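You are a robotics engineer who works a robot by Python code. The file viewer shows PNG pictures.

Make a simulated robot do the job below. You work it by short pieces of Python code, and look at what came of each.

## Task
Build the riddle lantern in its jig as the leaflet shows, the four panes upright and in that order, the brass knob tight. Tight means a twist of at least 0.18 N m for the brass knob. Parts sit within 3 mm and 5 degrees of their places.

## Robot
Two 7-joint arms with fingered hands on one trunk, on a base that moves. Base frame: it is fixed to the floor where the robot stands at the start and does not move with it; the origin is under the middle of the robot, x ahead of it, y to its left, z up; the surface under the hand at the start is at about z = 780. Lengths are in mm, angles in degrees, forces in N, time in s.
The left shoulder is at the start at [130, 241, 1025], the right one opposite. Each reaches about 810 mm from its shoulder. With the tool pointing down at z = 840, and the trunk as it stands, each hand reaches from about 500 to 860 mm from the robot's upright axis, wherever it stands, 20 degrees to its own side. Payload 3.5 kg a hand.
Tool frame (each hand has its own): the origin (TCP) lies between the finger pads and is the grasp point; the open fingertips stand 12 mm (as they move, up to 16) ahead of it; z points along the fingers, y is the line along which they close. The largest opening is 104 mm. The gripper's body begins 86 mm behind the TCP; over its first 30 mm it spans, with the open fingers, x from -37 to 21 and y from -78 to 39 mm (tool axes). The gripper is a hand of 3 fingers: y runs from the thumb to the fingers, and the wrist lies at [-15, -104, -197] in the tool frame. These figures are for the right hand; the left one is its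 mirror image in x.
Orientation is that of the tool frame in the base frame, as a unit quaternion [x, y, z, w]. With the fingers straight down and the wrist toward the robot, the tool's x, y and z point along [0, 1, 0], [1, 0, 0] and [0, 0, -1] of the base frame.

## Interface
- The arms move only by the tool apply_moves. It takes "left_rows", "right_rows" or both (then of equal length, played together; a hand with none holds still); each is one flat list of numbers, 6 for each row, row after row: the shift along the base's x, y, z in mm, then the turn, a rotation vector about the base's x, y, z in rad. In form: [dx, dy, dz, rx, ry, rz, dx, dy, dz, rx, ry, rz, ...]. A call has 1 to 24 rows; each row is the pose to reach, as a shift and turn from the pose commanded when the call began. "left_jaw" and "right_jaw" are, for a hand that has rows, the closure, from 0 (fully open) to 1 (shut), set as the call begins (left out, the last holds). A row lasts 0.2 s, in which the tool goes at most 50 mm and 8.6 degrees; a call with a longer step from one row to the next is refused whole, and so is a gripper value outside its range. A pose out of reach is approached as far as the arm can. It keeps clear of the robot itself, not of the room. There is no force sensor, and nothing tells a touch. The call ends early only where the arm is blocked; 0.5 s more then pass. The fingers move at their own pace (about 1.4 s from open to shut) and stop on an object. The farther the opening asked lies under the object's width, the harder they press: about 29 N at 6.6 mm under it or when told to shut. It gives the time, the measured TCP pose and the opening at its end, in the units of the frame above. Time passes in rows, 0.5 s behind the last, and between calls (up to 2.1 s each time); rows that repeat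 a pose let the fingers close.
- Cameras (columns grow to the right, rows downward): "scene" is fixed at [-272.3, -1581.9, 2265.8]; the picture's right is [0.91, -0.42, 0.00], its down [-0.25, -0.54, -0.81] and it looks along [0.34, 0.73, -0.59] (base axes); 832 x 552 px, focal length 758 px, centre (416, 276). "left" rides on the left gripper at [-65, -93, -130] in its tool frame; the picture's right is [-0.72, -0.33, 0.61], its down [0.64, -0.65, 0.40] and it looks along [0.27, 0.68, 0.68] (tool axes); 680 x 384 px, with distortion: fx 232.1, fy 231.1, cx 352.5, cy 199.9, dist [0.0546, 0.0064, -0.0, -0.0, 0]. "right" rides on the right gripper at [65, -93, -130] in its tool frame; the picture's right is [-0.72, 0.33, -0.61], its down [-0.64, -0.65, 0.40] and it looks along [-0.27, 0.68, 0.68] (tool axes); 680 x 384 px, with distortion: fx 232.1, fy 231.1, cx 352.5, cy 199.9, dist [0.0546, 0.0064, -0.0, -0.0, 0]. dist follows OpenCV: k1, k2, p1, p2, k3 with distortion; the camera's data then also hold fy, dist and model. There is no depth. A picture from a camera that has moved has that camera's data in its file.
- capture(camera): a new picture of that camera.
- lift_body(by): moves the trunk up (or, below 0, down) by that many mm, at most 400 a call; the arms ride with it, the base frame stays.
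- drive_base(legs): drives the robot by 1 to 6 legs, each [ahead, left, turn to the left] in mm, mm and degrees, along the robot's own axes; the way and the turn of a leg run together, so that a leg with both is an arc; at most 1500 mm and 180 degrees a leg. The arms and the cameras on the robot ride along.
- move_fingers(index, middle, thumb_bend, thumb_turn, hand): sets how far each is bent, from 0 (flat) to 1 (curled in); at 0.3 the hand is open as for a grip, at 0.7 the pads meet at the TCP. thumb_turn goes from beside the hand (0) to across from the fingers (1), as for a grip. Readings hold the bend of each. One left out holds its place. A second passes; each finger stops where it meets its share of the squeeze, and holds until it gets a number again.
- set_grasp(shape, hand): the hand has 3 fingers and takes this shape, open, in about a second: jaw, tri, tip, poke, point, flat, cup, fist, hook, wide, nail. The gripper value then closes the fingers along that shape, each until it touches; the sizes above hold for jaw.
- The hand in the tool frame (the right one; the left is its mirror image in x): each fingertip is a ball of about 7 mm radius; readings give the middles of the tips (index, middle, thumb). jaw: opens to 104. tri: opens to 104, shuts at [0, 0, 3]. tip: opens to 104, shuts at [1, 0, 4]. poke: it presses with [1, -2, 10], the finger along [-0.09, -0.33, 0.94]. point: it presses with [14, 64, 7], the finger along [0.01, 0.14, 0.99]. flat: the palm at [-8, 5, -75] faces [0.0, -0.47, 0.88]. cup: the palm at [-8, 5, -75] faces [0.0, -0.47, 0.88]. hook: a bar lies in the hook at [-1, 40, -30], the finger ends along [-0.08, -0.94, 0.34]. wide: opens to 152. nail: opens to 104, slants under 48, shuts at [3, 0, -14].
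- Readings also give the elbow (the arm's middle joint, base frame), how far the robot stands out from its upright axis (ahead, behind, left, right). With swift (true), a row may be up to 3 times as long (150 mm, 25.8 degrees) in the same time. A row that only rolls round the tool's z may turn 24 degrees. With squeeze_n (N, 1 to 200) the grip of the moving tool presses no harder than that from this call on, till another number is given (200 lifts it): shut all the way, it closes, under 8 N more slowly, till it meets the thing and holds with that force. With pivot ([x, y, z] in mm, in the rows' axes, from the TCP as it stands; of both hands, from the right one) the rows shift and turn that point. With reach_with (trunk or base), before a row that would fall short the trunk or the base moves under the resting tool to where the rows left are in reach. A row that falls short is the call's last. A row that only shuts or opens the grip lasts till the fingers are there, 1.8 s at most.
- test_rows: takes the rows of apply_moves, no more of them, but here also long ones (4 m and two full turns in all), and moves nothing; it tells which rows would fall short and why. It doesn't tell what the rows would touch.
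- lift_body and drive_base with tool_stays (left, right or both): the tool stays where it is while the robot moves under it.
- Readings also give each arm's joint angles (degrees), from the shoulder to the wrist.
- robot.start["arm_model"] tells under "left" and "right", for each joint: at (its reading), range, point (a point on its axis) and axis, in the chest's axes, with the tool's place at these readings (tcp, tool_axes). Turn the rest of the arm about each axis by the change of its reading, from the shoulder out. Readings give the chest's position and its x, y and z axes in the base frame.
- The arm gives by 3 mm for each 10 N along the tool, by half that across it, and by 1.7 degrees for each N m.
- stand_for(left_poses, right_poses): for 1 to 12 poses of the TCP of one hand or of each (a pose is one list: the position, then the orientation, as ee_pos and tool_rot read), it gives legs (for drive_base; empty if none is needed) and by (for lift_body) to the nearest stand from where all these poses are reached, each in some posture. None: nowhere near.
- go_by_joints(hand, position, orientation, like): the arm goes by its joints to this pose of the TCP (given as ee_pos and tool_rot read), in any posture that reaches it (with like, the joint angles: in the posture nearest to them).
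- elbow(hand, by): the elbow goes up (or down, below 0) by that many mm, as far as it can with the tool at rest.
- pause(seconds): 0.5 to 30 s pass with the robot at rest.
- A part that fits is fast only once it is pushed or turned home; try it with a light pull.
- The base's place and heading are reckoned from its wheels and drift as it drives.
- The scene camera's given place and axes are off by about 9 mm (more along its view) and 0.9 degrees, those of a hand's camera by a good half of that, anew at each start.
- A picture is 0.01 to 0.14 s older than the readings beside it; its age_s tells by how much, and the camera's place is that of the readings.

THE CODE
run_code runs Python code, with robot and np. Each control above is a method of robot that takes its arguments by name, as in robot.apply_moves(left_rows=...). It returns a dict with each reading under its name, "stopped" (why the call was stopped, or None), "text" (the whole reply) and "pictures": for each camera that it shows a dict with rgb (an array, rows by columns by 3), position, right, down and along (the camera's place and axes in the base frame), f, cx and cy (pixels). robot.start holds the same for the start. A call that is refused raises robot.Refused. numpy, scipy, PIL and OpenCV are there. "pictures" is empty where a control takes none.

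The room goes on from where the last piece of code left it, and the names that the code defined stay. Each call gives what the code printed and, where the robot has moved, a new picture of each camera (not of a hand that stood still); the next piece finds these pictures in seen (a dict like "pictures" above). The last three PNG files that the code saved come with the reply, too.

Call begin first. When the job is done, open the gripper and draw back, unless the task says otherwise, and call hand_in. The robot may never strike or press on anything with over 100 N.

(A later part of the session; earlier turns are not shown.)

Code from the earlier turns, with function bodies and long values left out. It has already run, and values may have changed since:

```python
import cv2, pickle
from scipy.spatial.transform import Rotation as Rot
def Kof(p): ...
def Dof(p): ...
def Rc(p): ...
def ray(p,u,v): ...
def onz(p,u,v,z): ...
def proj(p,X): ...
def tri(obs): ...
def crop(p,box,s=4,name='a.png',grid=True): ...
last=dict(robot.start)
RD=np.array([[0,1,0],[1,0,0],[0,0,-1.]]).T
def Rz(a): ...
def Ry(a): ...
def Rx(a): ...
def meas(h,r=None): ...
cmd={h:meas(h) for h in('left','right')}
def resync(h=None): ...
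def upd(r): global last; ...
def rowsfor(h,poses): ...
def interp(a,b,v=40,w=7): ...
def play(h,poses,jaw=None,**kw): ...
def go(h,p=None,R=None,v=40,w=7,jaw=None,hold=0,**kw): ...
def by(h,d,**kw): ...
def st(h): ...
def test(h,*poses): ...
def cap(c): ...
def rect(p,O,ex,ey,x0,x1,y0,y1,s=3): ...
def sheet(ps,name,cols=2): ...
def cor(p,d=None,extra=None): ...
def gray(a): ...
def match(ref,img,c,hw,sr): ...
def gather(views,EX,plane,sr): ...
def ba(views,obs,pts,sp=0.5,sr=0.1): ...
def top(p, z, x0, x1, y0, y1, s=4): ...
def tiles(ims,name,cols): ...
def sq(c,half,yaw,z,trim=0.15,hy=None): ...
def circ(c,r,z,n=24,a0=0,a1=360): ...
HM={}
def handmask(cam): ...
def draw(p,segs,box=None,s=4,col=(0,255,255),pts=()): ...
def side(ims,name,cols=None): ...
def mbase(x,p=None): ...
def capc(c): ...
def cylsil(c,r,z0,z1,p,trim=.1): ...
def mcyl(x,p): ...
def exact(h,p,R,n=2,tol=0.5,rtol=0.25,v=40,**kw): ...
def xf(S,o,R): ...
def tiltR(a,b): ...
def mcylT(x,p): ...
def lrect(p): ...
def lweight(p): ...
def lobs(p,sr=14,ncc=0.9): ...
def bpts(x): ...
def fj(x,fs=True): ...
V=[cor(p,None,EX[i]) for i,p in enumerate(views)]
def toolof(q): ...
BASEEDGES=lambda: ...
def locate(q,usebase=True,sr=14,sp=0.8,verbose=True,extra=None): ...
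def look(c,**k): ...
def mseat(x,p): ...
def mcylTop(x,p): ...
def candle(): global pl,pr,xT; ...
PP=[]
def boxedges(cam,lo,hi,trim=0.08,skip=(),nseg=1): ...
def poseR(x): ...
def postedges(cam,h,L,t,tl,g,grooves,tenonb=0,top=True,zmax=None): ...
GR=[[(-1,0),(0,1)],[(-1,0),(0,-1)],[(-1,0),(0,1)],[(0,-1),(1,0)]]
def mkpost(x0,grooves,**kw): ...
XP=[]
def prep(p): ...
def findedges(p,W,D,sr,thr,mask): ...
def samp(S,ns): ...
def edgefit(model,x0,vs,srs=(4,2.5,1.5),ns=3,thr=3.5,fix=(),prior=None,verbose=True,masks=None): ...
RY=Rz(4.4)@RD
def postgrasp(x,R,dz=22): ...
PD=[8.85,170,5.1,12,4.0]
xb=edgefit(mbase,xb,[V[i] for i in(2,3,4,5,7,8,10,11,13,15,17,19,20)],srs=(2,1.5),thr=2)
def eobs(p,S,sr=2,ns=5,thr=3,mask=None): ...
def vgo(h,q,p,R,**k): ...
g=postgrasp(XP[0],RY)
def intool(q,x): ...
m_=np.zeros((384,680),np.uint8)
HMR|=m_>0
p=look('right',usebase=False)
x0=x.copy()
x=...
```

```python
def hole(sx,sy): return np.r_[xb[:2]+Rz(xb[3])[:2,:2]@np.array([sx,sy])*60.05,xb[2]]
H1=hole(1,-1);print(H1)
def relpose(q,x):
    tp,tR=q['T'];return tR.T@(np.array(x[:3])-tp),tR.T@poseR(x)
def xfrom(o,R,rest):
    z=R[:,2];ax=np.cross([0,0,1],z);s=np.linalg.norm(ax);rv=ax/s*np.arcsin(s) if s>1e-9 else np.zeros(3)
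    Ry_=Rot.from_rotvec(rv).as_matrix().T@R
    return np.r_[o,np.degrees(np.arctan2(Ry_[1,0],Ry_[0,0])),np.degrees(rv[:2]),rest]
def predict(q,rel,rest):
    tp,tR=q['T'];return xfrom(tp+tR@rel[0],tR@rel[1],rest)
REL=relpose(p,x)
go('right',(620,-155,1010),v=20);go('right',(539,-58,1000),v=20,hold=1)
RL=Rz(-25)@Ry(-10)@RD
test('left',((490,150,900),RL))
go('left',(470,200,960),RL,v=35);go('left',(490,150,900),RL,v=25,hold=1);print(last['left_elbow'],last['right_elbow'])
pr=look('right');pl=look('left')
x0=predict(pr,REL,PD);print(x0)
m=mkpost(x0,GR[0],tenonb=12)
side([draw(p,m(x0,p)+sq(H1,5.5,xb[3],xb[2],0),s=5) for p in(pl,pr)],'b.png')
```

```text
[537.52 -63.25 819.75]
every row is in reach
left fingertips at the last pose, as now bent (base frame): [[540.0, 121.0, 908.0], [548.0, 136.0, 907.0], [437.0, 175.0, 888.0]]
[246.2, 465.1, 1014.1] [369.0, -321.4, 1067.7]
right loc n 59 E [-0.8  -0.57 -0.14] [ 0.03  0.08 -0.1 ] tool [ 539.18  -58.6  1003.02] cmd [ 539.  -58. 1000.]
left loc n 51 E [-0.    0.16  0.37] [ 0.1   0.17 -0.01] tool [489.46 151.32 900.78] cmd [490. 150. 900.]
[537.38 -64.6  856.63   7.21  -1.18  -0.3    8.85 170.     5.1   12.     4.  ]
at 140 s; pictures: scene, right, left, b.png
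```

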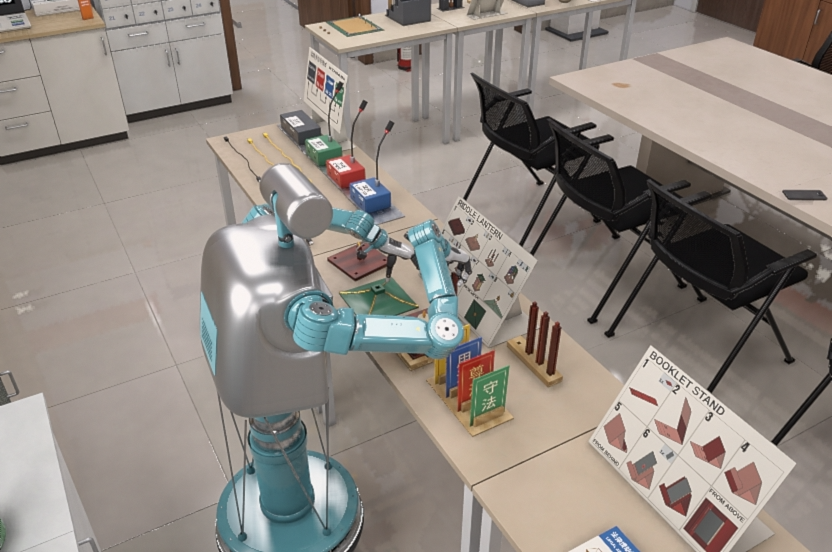

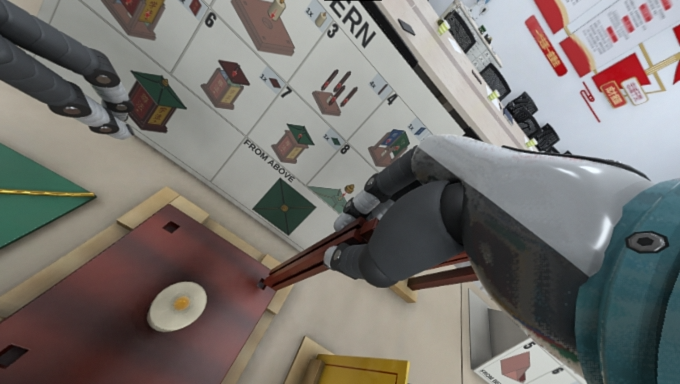

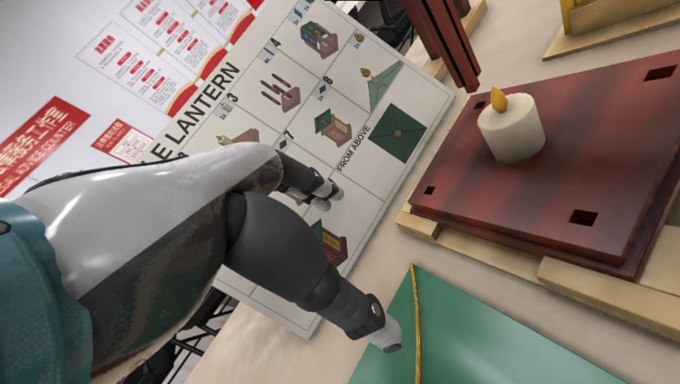

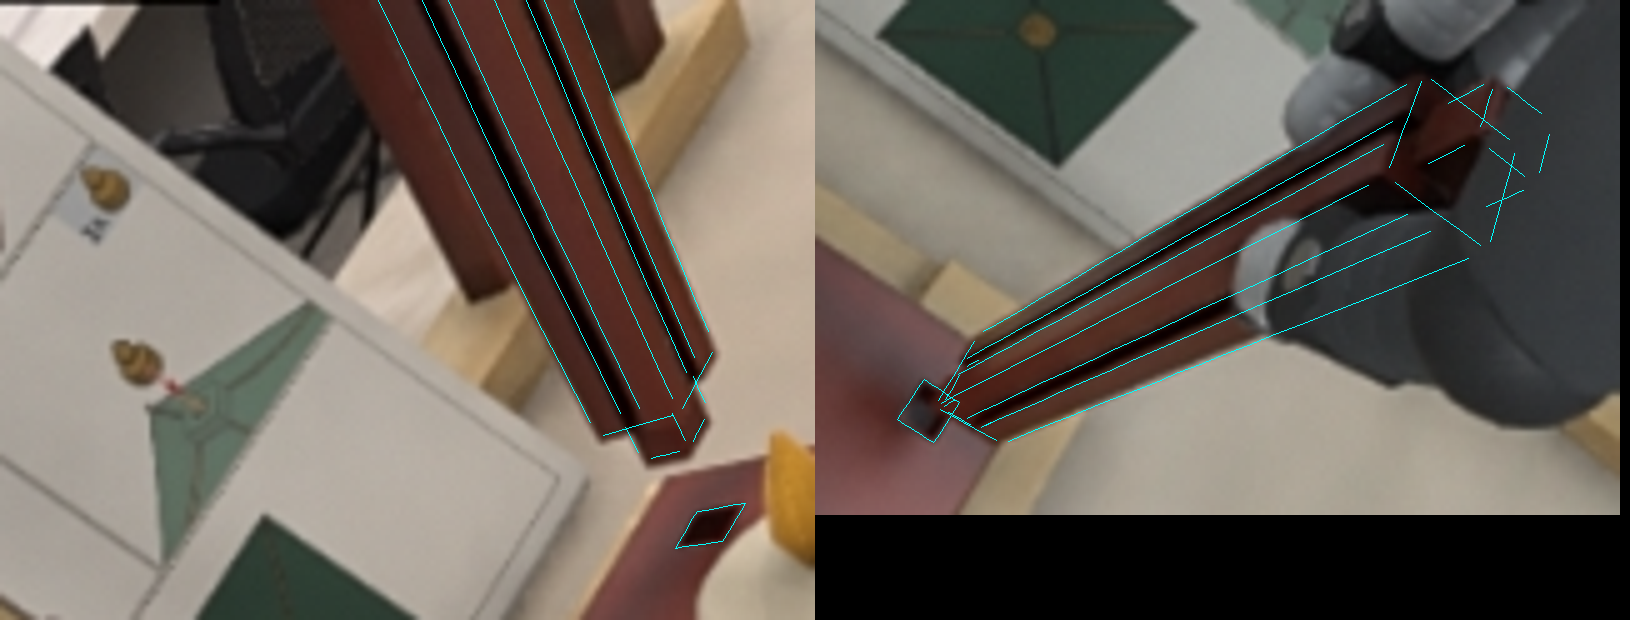

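```python
upd(robot.elbow(hand='right',by=50));print(last['right_elbow'])
TB=14
def fitpost(gr,tenonb=TB,show=True,H=None,srs=(2.5,1.5,1.2),left=True):
    global pr,pl,REL,xp
    pr=look('right',verbose=False);vs=[pr];ms=[HMR]
    if left: pl=look('left',verbose=False);vs.append(pl);ms.append(HM['left'])
    x0=predict(pr,REL,PD)
    def m(x,p,_m=mkpost(x0,gr,tenonb=tenonb),_m0=mkpost(x0,gr,tenonb=0)): return (_m if p['cam']=='left' else _m0)(x,p)
    xp=edgefit(m,x0,vs,fix=(6,7,8,9,10),srs=srs,thr=2,masks=ms,prior=[3,3,1.0,3,2,2,1,1,1,1,1],verbose=False)
    REL=relpose(pr,xp);tip=xp[:3]-poseR(xp)@[0,0,TB]
    print('post',xp[:6],'tip',tip if H is None else tip-H,'tool',pr['T'][0],'tool-cmd',pr['T'][0]-cmd['right'][0],'rel',REL[0])
    if show: side([draw(p,m(xp,p)+(sq(H,5.5,xb[3],xb[2],0) if H is not None else []),s=5) for p in vs],'b.png')
    return xp
def place(h,q,rel,o,R,**k):
    tR=R@rel[1].T;tp=np.array(o,float)-tR@rel[0];return vgo(h,q,tp,tR,**k)
fitpost(GR[0],H=H1)
place('right',pr,REL,H1+[0,0,TB+12],Rz(xb[3]),v=5,w=1,hold=1);fitpost(GR[0],H=H1)
place('right',pr,REL,H1+[0,0,TB+4],Rz(xb[3]),v=3,w=1,hold=1);fitpost(GR[0],H=H1)
```

```text
[371.4, -341.0, 1125.6]
post [537.12 -63.   856.6    6.51  -0.7    0.05] tip [-0.41  0.08 22.85] tool [ 539.58  -58.37 1003.31] tool-cmd [ 0.58 -0.37  3.31] rel [ -5.26  -2.61 146.68]
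post [536.11 -64.49 843.57   4.23  -0.37   0.06] tip [-1.43 -1.33  9.82] tool [538.79 -60.85 991.44] tool-cmd [-0.59 -0.71  2.24] rel [ -5.17  -2.8  147.82]
post [537.87 -63.5  837.44   4.17   0.06  -0.04] tip [ 0.36 -0.23  3.69] tool [539.93 -60.77 985.2 ] tool-cmd [-0.7  -0.93  1.8 ] rel [ -5.33  -2.8  147.68]
at 142 s; pictures: scene, right, b.png
```

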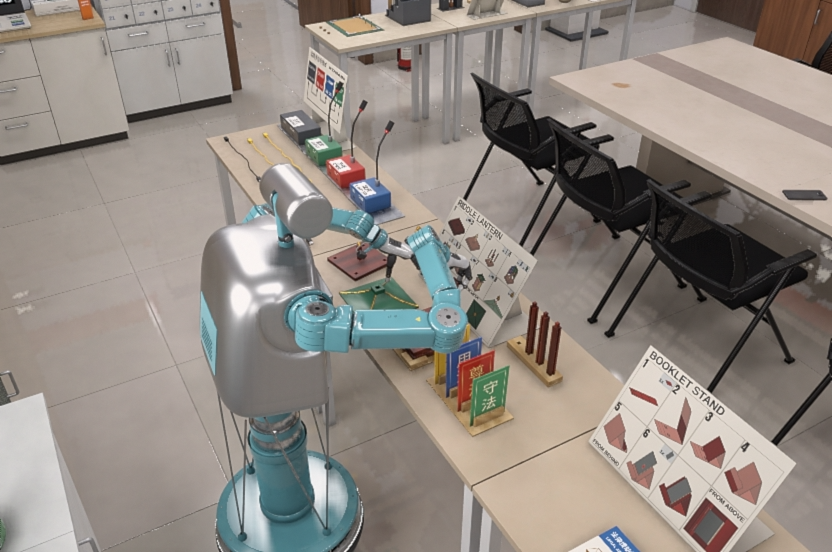

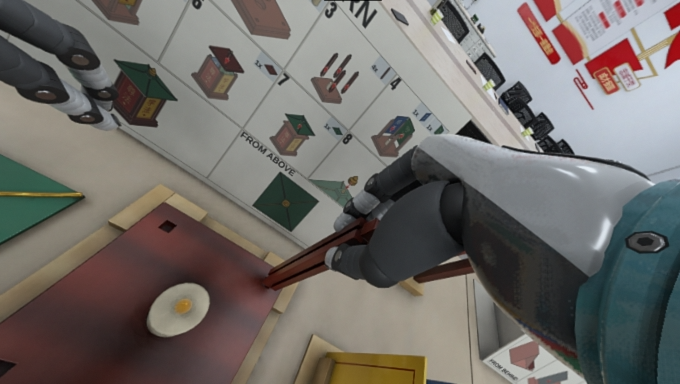

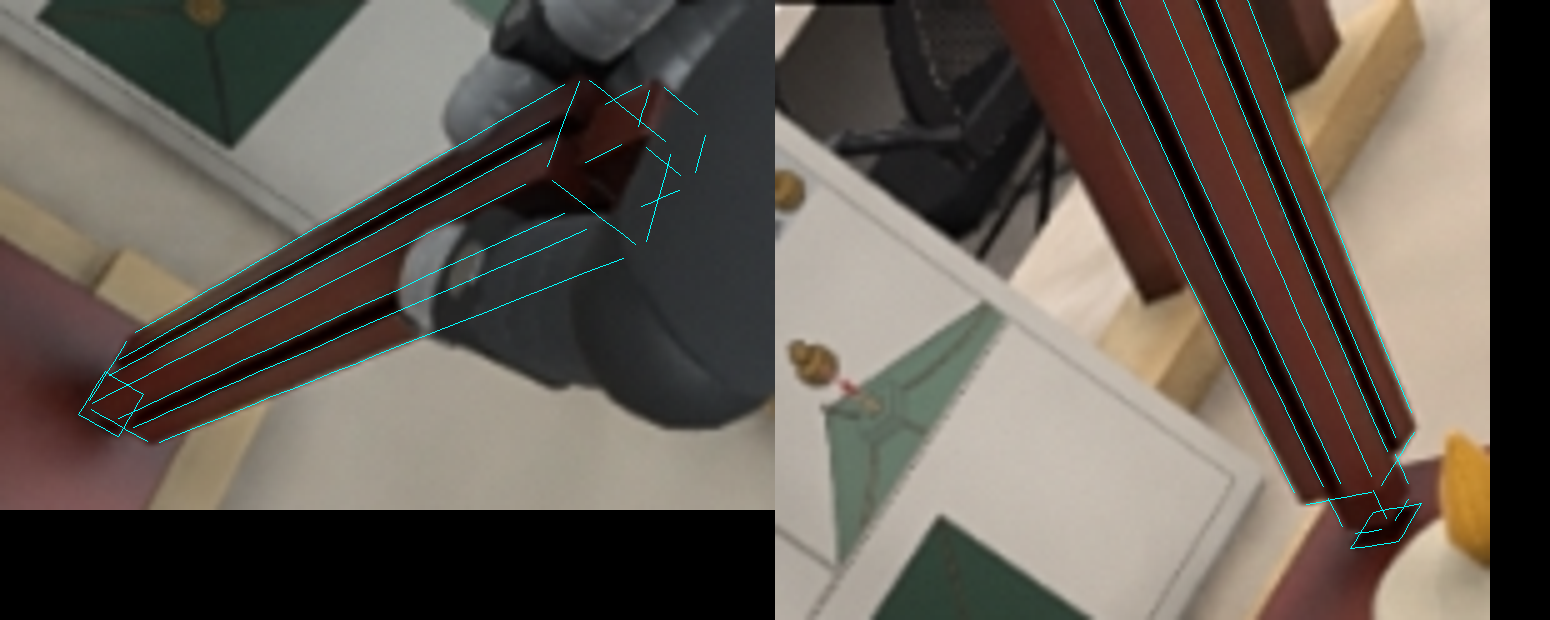

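```python
by('right',(-.2,.2,-3),v=1.5,hold=1);fitpost(GR[0],H=H1,tenonb=0)
by('right',(0,0,-4),v=1.5,hold=1);fitpost(GR[0],H=H1,tenonb=0)
```

```text
post [537.49 -63.83 834.21   4.09   0.18   0.11] tip [-0.06 -0.54  0.46] tool [539.64 -61.28 982.05] tool-cmd [-0.79 -1.63  1.65] rel [ -5.18  -2.92 147.76]
post [537.56 -63.54 830.1    4.18   0.02   0.05] tip [ 0.02 -0.28 -3.65] tool [539.84 -60.75 978.  ] tool-cmd [-0.59 -1.1   1.6 ] rel [ -5.39  -2.85 147.82]
at 144 s; pictures: scene, right, b.png
```

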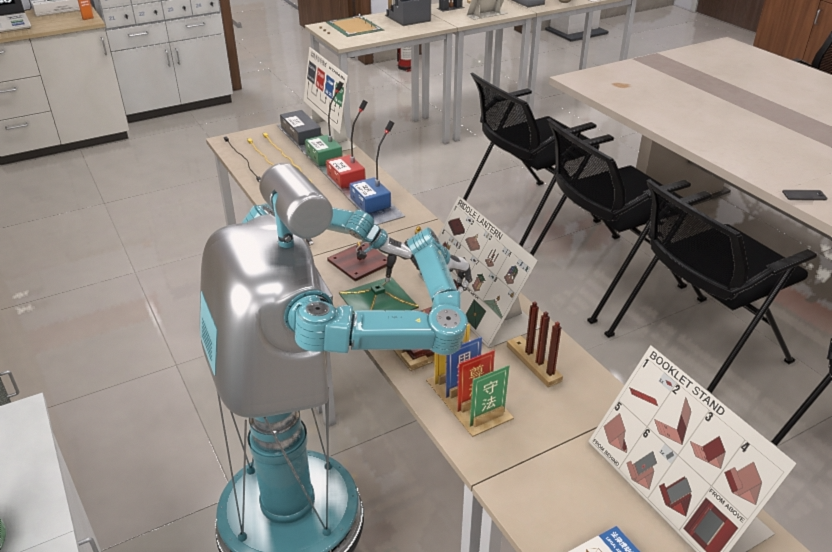

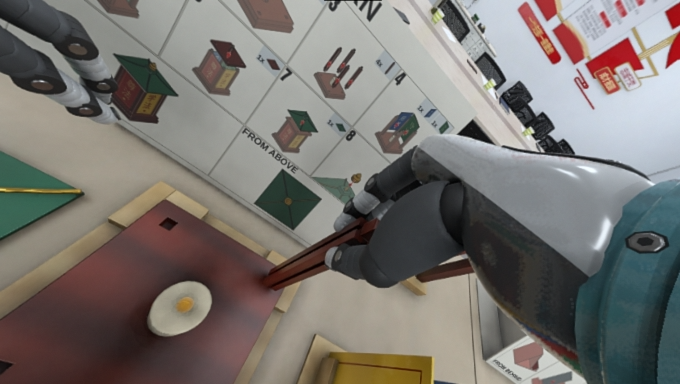

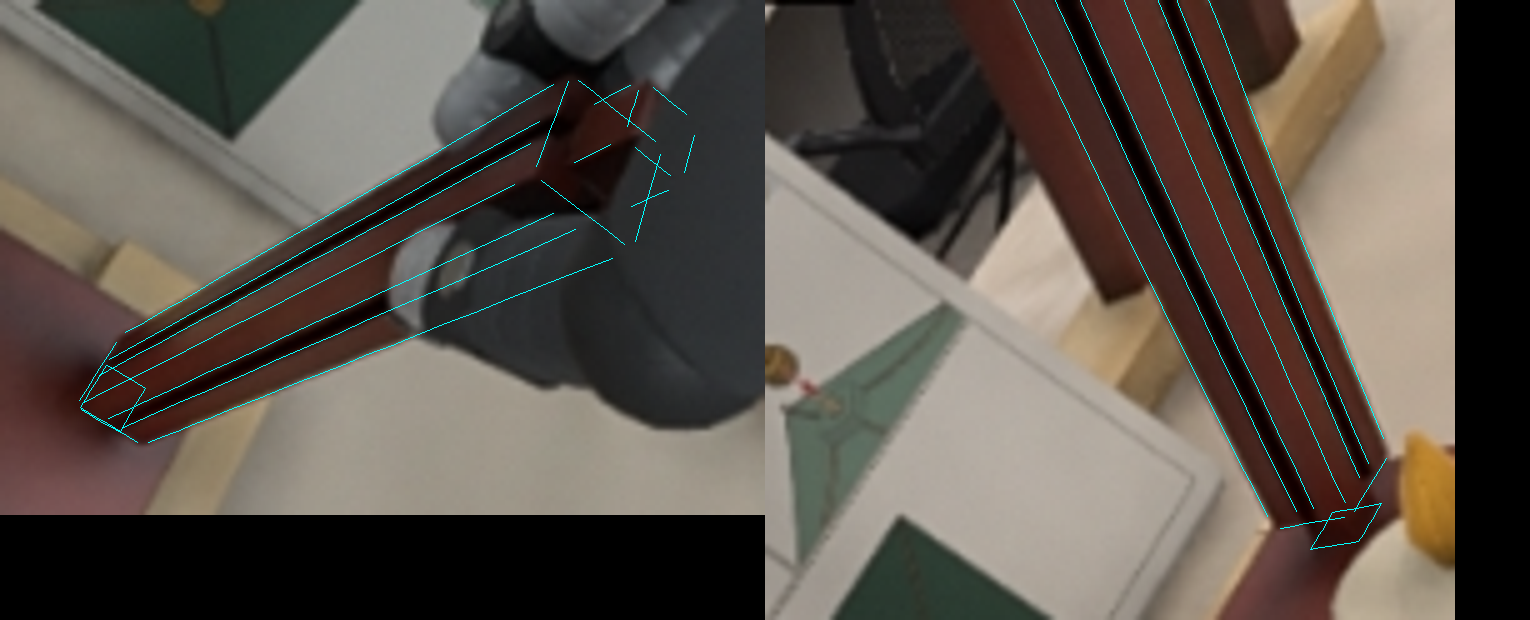

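```python
for dz in(4,4,3,3,3):
    by('right',(0,0,-dz),v=1.5,hold=1);fitpost(GR[0],H=H1,tenonb=0)
    if pr['T'][0][2]-cmd['right'][0][2]>6.5: break
```

```text
post [537.72 -63.61 826.6    4.27   0.34   0.09] tip [ 0.17 -0.28 -7.14] tool [539.98 -61.55 974.61] tool-cmd [-0.45 -1.9   2.21] rel [ -4.66  -2.89 147.93]
post [537.62 -63.52 822.24   4.2   -0.01   0.05] tip [  0.08  -0.27 -11.5 ] tool [539.87 -60.61 970.44] tool-cmd [-0.56 -0.97  2.04] rel [ -5.36  -2.76 148.12]
post [537.31 -63.47 819.47   4.22   0.4   -0.18] tip [ -0.17  -0.12 -14.27] tool [539.07 -61.64 968.07] tool-cmd [-1.36 -2.    2.67] rel [ -4.51  -2.5  148.53]
post [537.64 -63.36 817.99   1.86   0.02  -0.18] tip [  0.16  -0.11 -15.76] tool [539.47 -61.09 967.35] tool-cmd [-0.96 -1.45  4.95] rel [ -5.04  -2.77 149.28]
post [537.88 -63.38 816.69   1.63  -0.26  -0.12] tip [  0.39  -0.2  -17.06] tool [539.85 -60.4  966.53] tool-cmd [-0.58 -0.76  7.13] rel [ -6.7   -2.93 149.71]
at 149 s; pictures: scene, right, b.png
```

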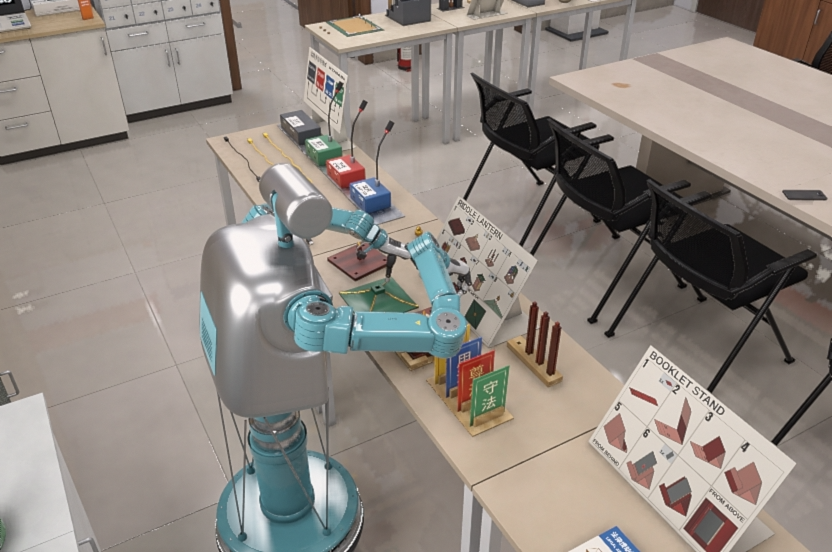

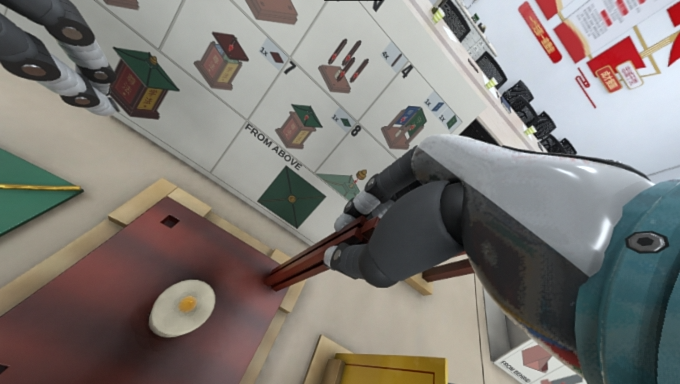

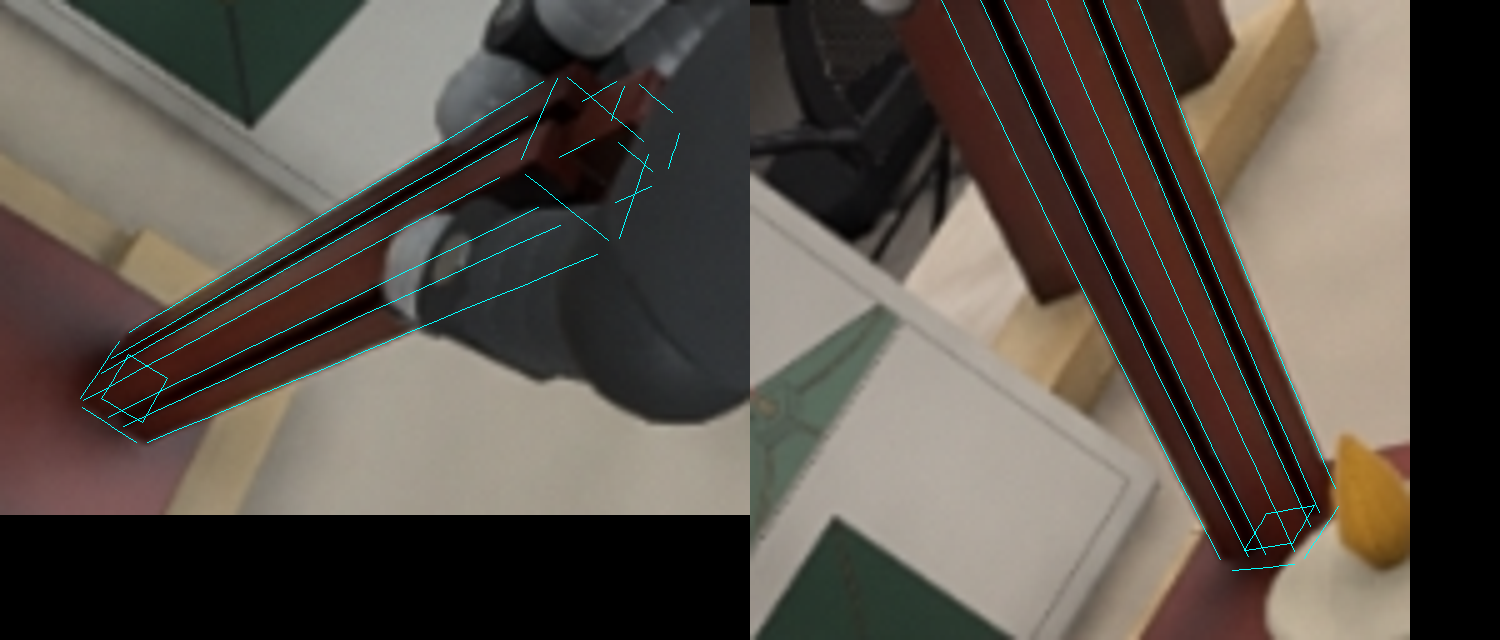

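```python
for dz in(6.5,2,2):
    by('right',(0,0,dz),v=1.5,hold=1);q=look('right',verbose=False);print('tool',q['T'][0],'tool-cmd',q['T'][0]-cmd['right'][0],last['right_fingertips'])
pl2=look('left',verbose=False)
side([draw(p_,[],box=(420,50,520,140),s=7) for p_ in(pl,pl2)],'b.png')
```

```text
tool [537.6  -60.69 967.  ] tool-cmd [-2.82 -1.04  1.1 ] [[5.2, -0.8, 0.6], [-11.0, 15.5, 4.9], [-0.6, -12.4, 2.5]]
tool [538.67 -60.51 968.3 ] tool-cmd [-1.76 -0.86  0.4 ] [[6.0, 0.3, 0.6], [-11.3, 15.2, 5.7], [0.6, -10.5, 1.7]]
tool [538.69 -60.64 970.13] tool-cmd [-1.74 -1.    0.23] [[3.5, -3.3, 0.0], [-11.0, 14.9, 5.3], [-0.9, -12.0, 2.9]]
at 153 s; pictures: scene, right, b.png
```

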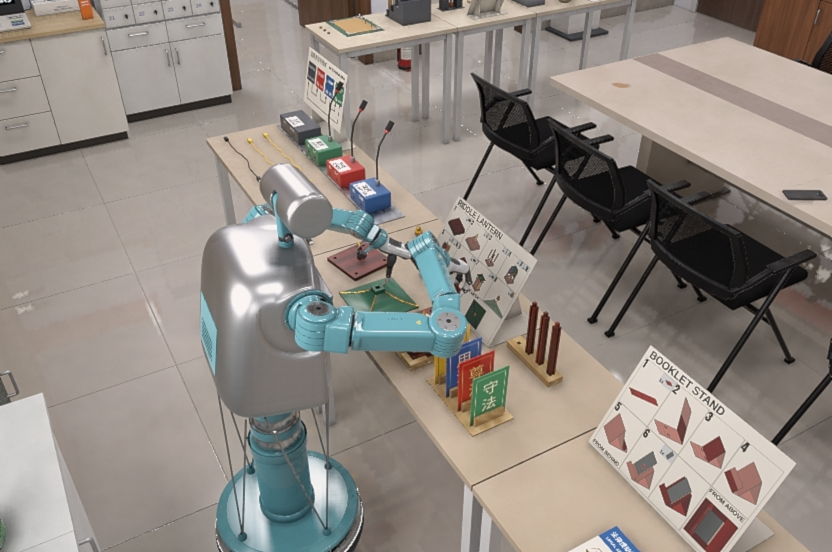

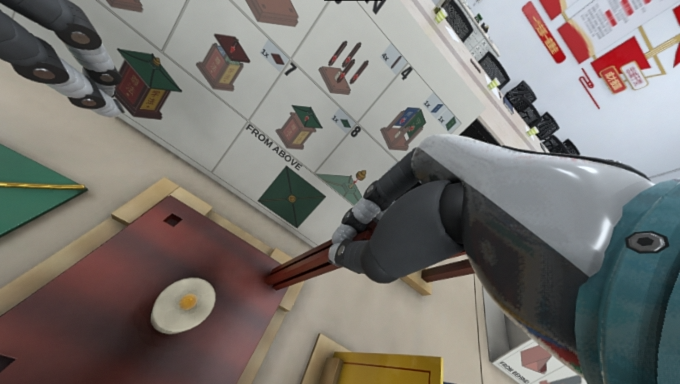

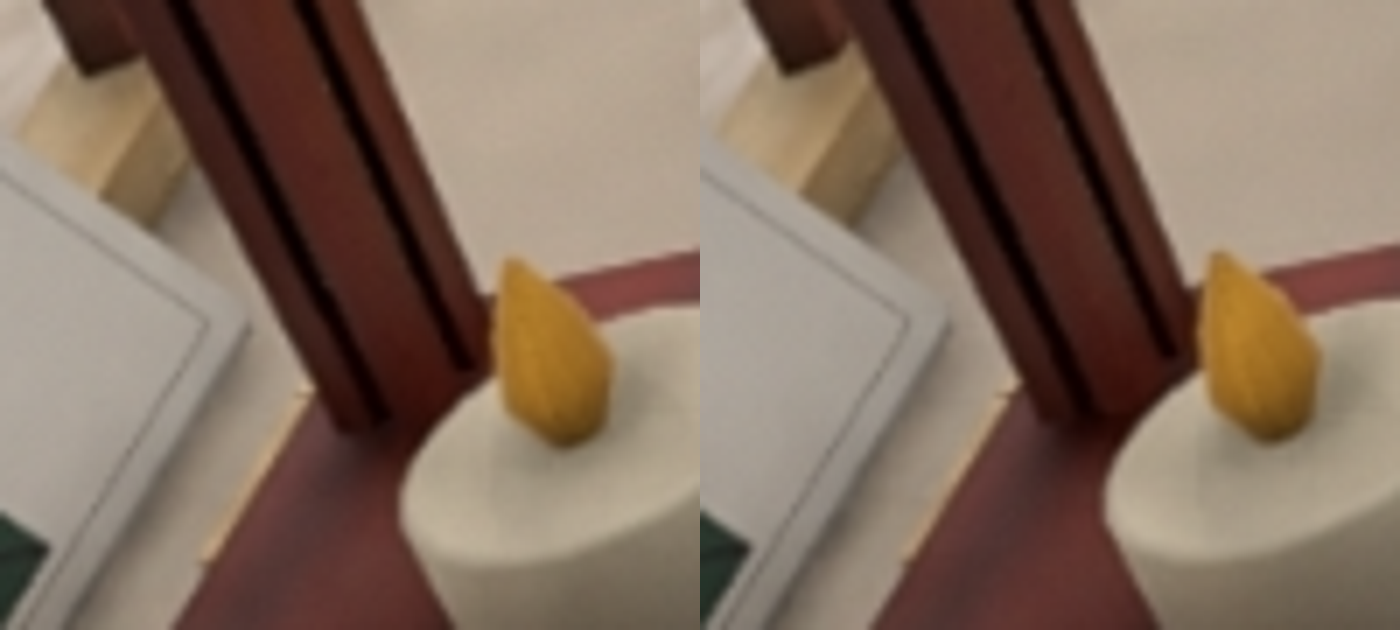

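```python
by('right',(0,0,-4),v=1.5,hold=1)
go('right',jaw=0.5,hold=2);print(last['right_fingertips'])
by('right',(0,0,20),v=7);by('right',(0,0,50),v=20,hold=1)
pr=look('right',usebase=False);pl=look('left',usebase=False)
xb2=edgefit(mbase,xb,[pl,pr],fix=(4,5,6,7),srs=(3,2,1.2),thr=2)
x0=np.r_[H1,xb[3],0,0,PD];x=edgefit(mkpost(x0,GR[0]),x0,[pl,pr],fix=(6,7,8,9,10),srs=(3,2,1.2),thr=2)
side([draw(p,mkpost(x,GR[0])(x,p),s=5) for p in(pl,pr)],'b.png')
```

```text
[[6.4, 33.1, 4.1], [-10.3, 33.0, 3.6], [-0.1, -34.5, 2.8]]
right loc n 70 E [-0.38 -0.57  1.52] [-0.03  0.02 -0.06] tool [ 539.9   -60.36 1036.04] cmd [ 540.43  -59.64 1035.9 ]
left loc n 50 E [-0.02  0.76  0.3 ] [-0.04  0.01 -0.02] tool [489.63 151.29 900.63] cmd [490. 150. 900.]
fit [473.5   -8.14 819.35   3.95 120.27  11.03  20.36  80.16] n [59, 52] med 0.11 sd [0.05 0.07 0.11 0.03]
fit [537.53 -63.7  819.44   3.85   0.23   0.19   8.85 170.     5.1   12.     4.  ] n [44, 87] med 0.08 sd [0.23 0.24 0.38 0.54 0.08 0.09]
at 158 s; pictures: scene, right, b.png
```

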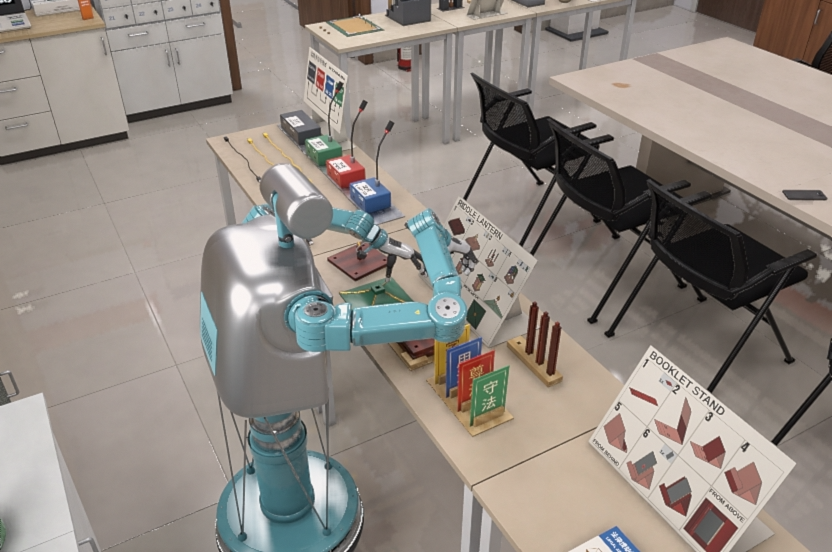

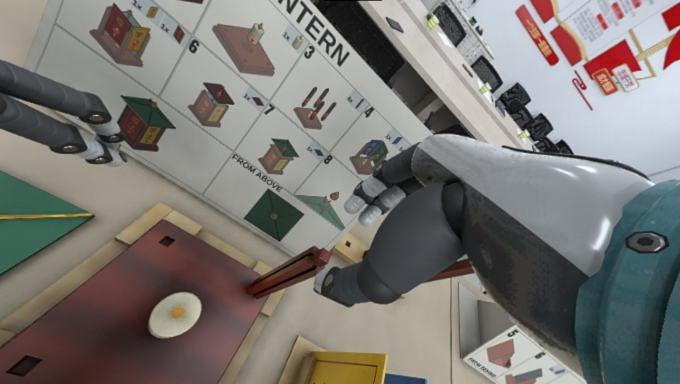

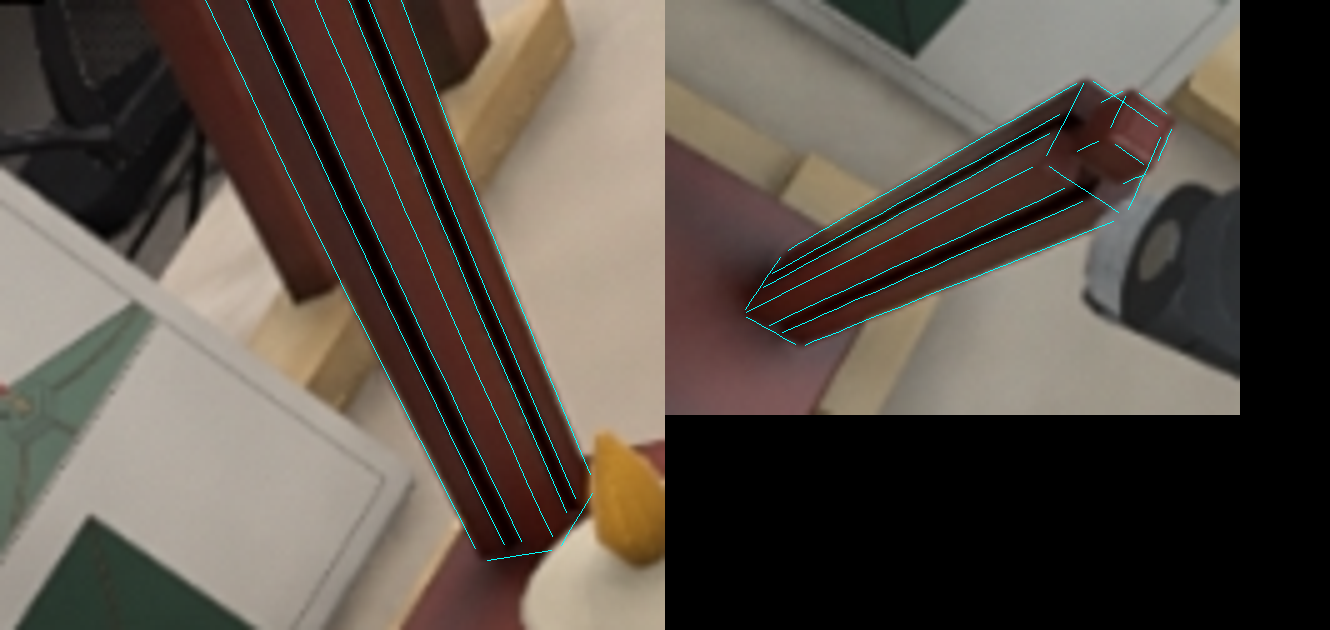

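```python
xb[[0,1,3]]=xb2[[0,1,3]]
def look(c,usebase=False,**k): return locate(capc(c),usebase=usebase,**k)
RL=Rz(-50)@Rx(-15)@RD
test('left',((470,260,910),RL))
go('left',(470,200,930),v=25);go('left',(470,260,910),RL,v=25,hold=1);print(last['left_elbow'])
def rackfit(i,p):
    x=edgefit(mkpost(XP[i],GR[i]),XP[i],[p],fix=(2,3,4,5,6,7,8,9,10),srs=(3,2,1.2),thr=2,verbose=False);return x
def approach_post(i,R=None):
    R=RY if R is None else R
    off=R@np.array([1.3,2.3,0])
    g=np.r_[XP[i][:2],951]+off
    go('right',g+[-30,0,90],R,v=30,jaw=0.5);go('right',g+[0,0,62],v=15,hold=1)
    p=look('right');x=rackfit(i,p);print('post',x[:2],'was',XP[i][:2],'intool',intool(p,x))
    draw(p,mkpost(x,GR[i])(x,p),s=6).save('a.png')
    if np.linalg.norm(x[:2]-XP[i][:2])>3: print('MOVED?');return
    vgo('right',p,np.r_[x[:2],951+15]+off,R,v=12,hold=1)
    for k in range(4):
        p=look('right',verbose=False);x=rackfit(i,p);e=intool(p,x);print('intool',e,'z',p['T'][0][2])
        if k>0 and abs(e[0]+1.3)<.5 and abs(e[1]+2.3)<.9: break
        d=np.r_[x[:2],951]+off-p['T'][0]
        if k>0: d[2]=0;d*=.8
        by('right',d,v=6,hold=1)
    draw(p,mkpost(x,GR[i])(x,p),s=6).save('b.png')
    return p,x
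go('right',(600,-150,1050),v=30)
p,x=approach_post(1)
```

```text
every row is in reach
left fingertips at the last pose, as now bent (base frame): [[502.0, 212.0, 910.0], [515.0, 221.0, 904.0], [431.0, 306.0, 909.0]]
[206.3, 508.9, 1061.4]
right loc n 15 E [ 0.27 -1.22  1.69] [ 0.03 -0.06  0.08] tool [ 711.09 -215.06 1012.54] cmd [ 711.04 -213.15 1013.  ]
post [ 709.94 -215.78] was [ 708.85 -214.62] intool [-0.63 -1.2   0.01]
intool [ 0.01 -1.15 -0.  ] z 964.7430977747943
intool [-2.53 -3.13 -0.01] z 952.9712305133005
intool [-1.5  -2.91 -0.01] z 952.6130798746116
at 167 s; pictures: scene, right, left, a.png, b.png
```

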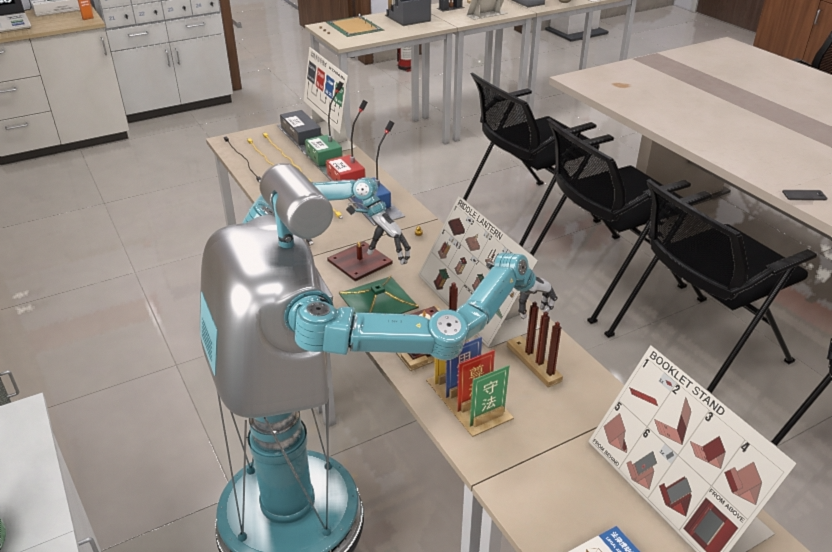

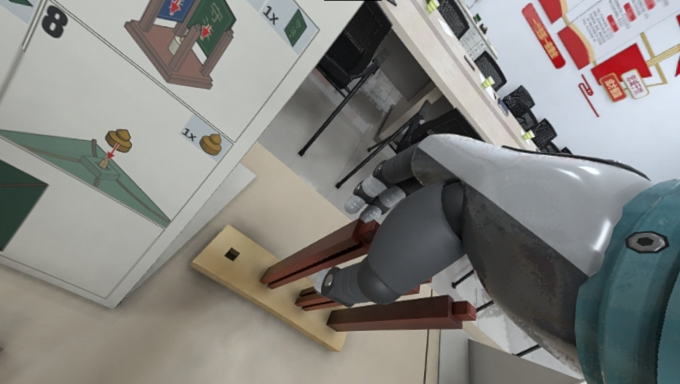

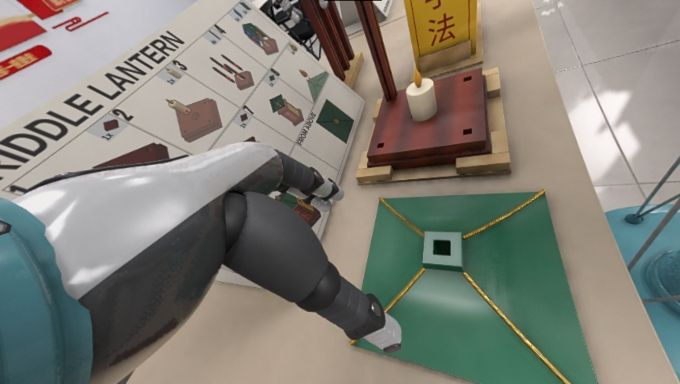

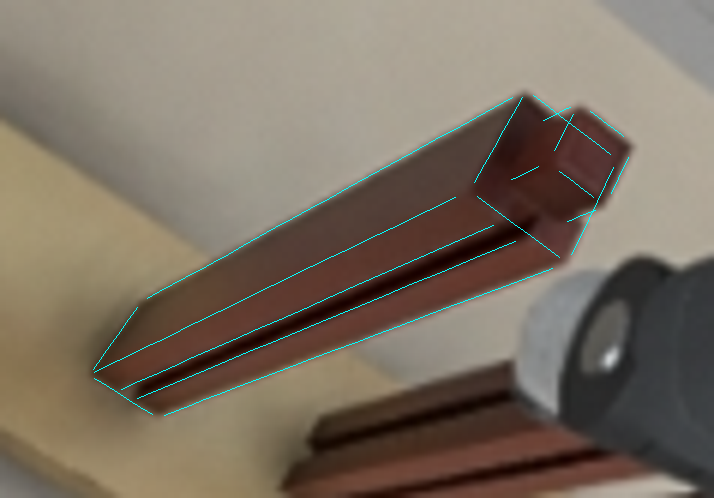

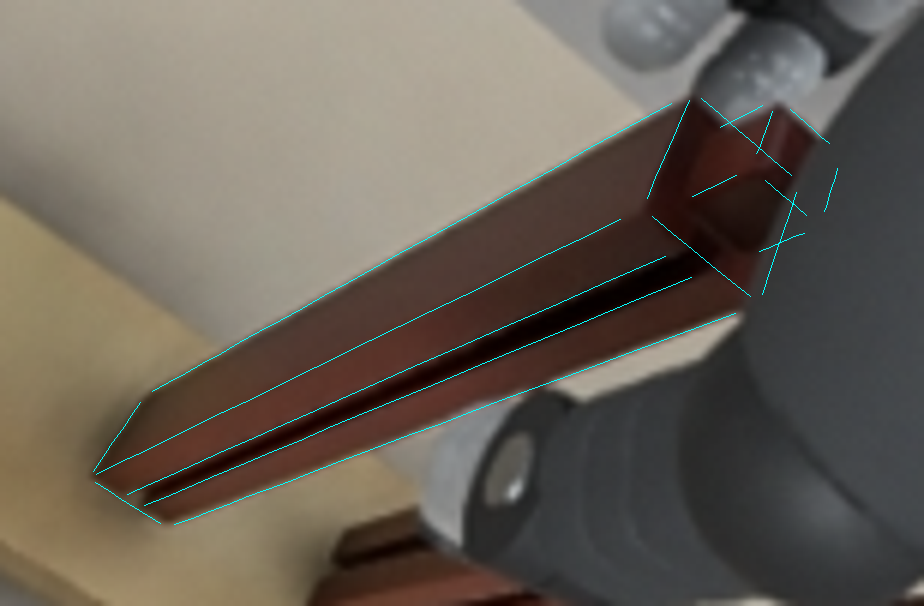

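```python
def grab_post(i,x):
    global REL
    go('right',jaw=1.0,squeeze_n=15,hold=3);print(last['right_fingertips'],last['right_finger_gap'])
    p=look('right',verbose=False);REL=relpose(p,x)
    by('right',(0,0,20),v=4);by('right',(0,0,25),v=10,hold=1);print(last['right_fingertips'])
    p=look('right',verbose=False);x0=predict(p,REL,PD)
    x=edgefit(mkpost(x0,GR[i]),x0,[p],fix=(2,6,7,8,9,10),srs=(4,2,1.2),thr=2,masks=[HMR],prior=[3,3,1,2,2,2,1,1,1,1,1]);print(intool(p,x))
    REL=relpose(p,x);draw(p,mkpost(x,GR[i])(x,p),s=6).save('a.png')
    f=last['right_fingertips'];return abs(f[0][1]-f[1][1])<3 and last['right_finger_gap']>8
ok=grab_post(1,x);print(ok)
if ok:
    H2=hole(1,1)
    go('right',(640,-190,1030),v=20);go('right',(600,-130,1035),v=20);go('right',(595,10,1035),v=20);go('right',(H2[0]+2,H2[1]+2,1030),v=20);go('right',(H2[0]+2,H2[1]+2,1003),v=10,hold=1)
    print(last['right_elbow'],last['right_fingertips']);fitpost(GR[1],H=H2)
```

```text
[[5.8, 9.3, 3.1], [-12.0, 10.0, 4.2], [-0.3, -12.8, 2.2]] 11.2
[[5.8, 9.3, 3.1], [-12.0, 10.0, 4.2], [-0.3, -12.8, 2.2]]
fit [ 708.5  -217.25  850.38    4.96   -0.24    0.14    8.85  170.      5.1    12.      4.  ] n [43] med 0.05 sd [0.15 0.12 0.67 0.13 0.24]
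[-2.07 -3.95 -0.01]
True
[388.6, -235.8, 1135.7] [[7.0, 10.5, 2.3], [-11.7, 11.0, 4.3], [-0.3, -12.8, 2.2]]
post [524.87  53.95 856.87   5.93  -0.13   0.47] tip [-4.52 -1.99 23.13] tool [ 529.72   56.26 1005.78] tool-cmd [-1.56 -1.65  2.78] rel [ -1.92  -5.58 148.89]
at 178 s; pictures: scene, right, a.png, b.png
```

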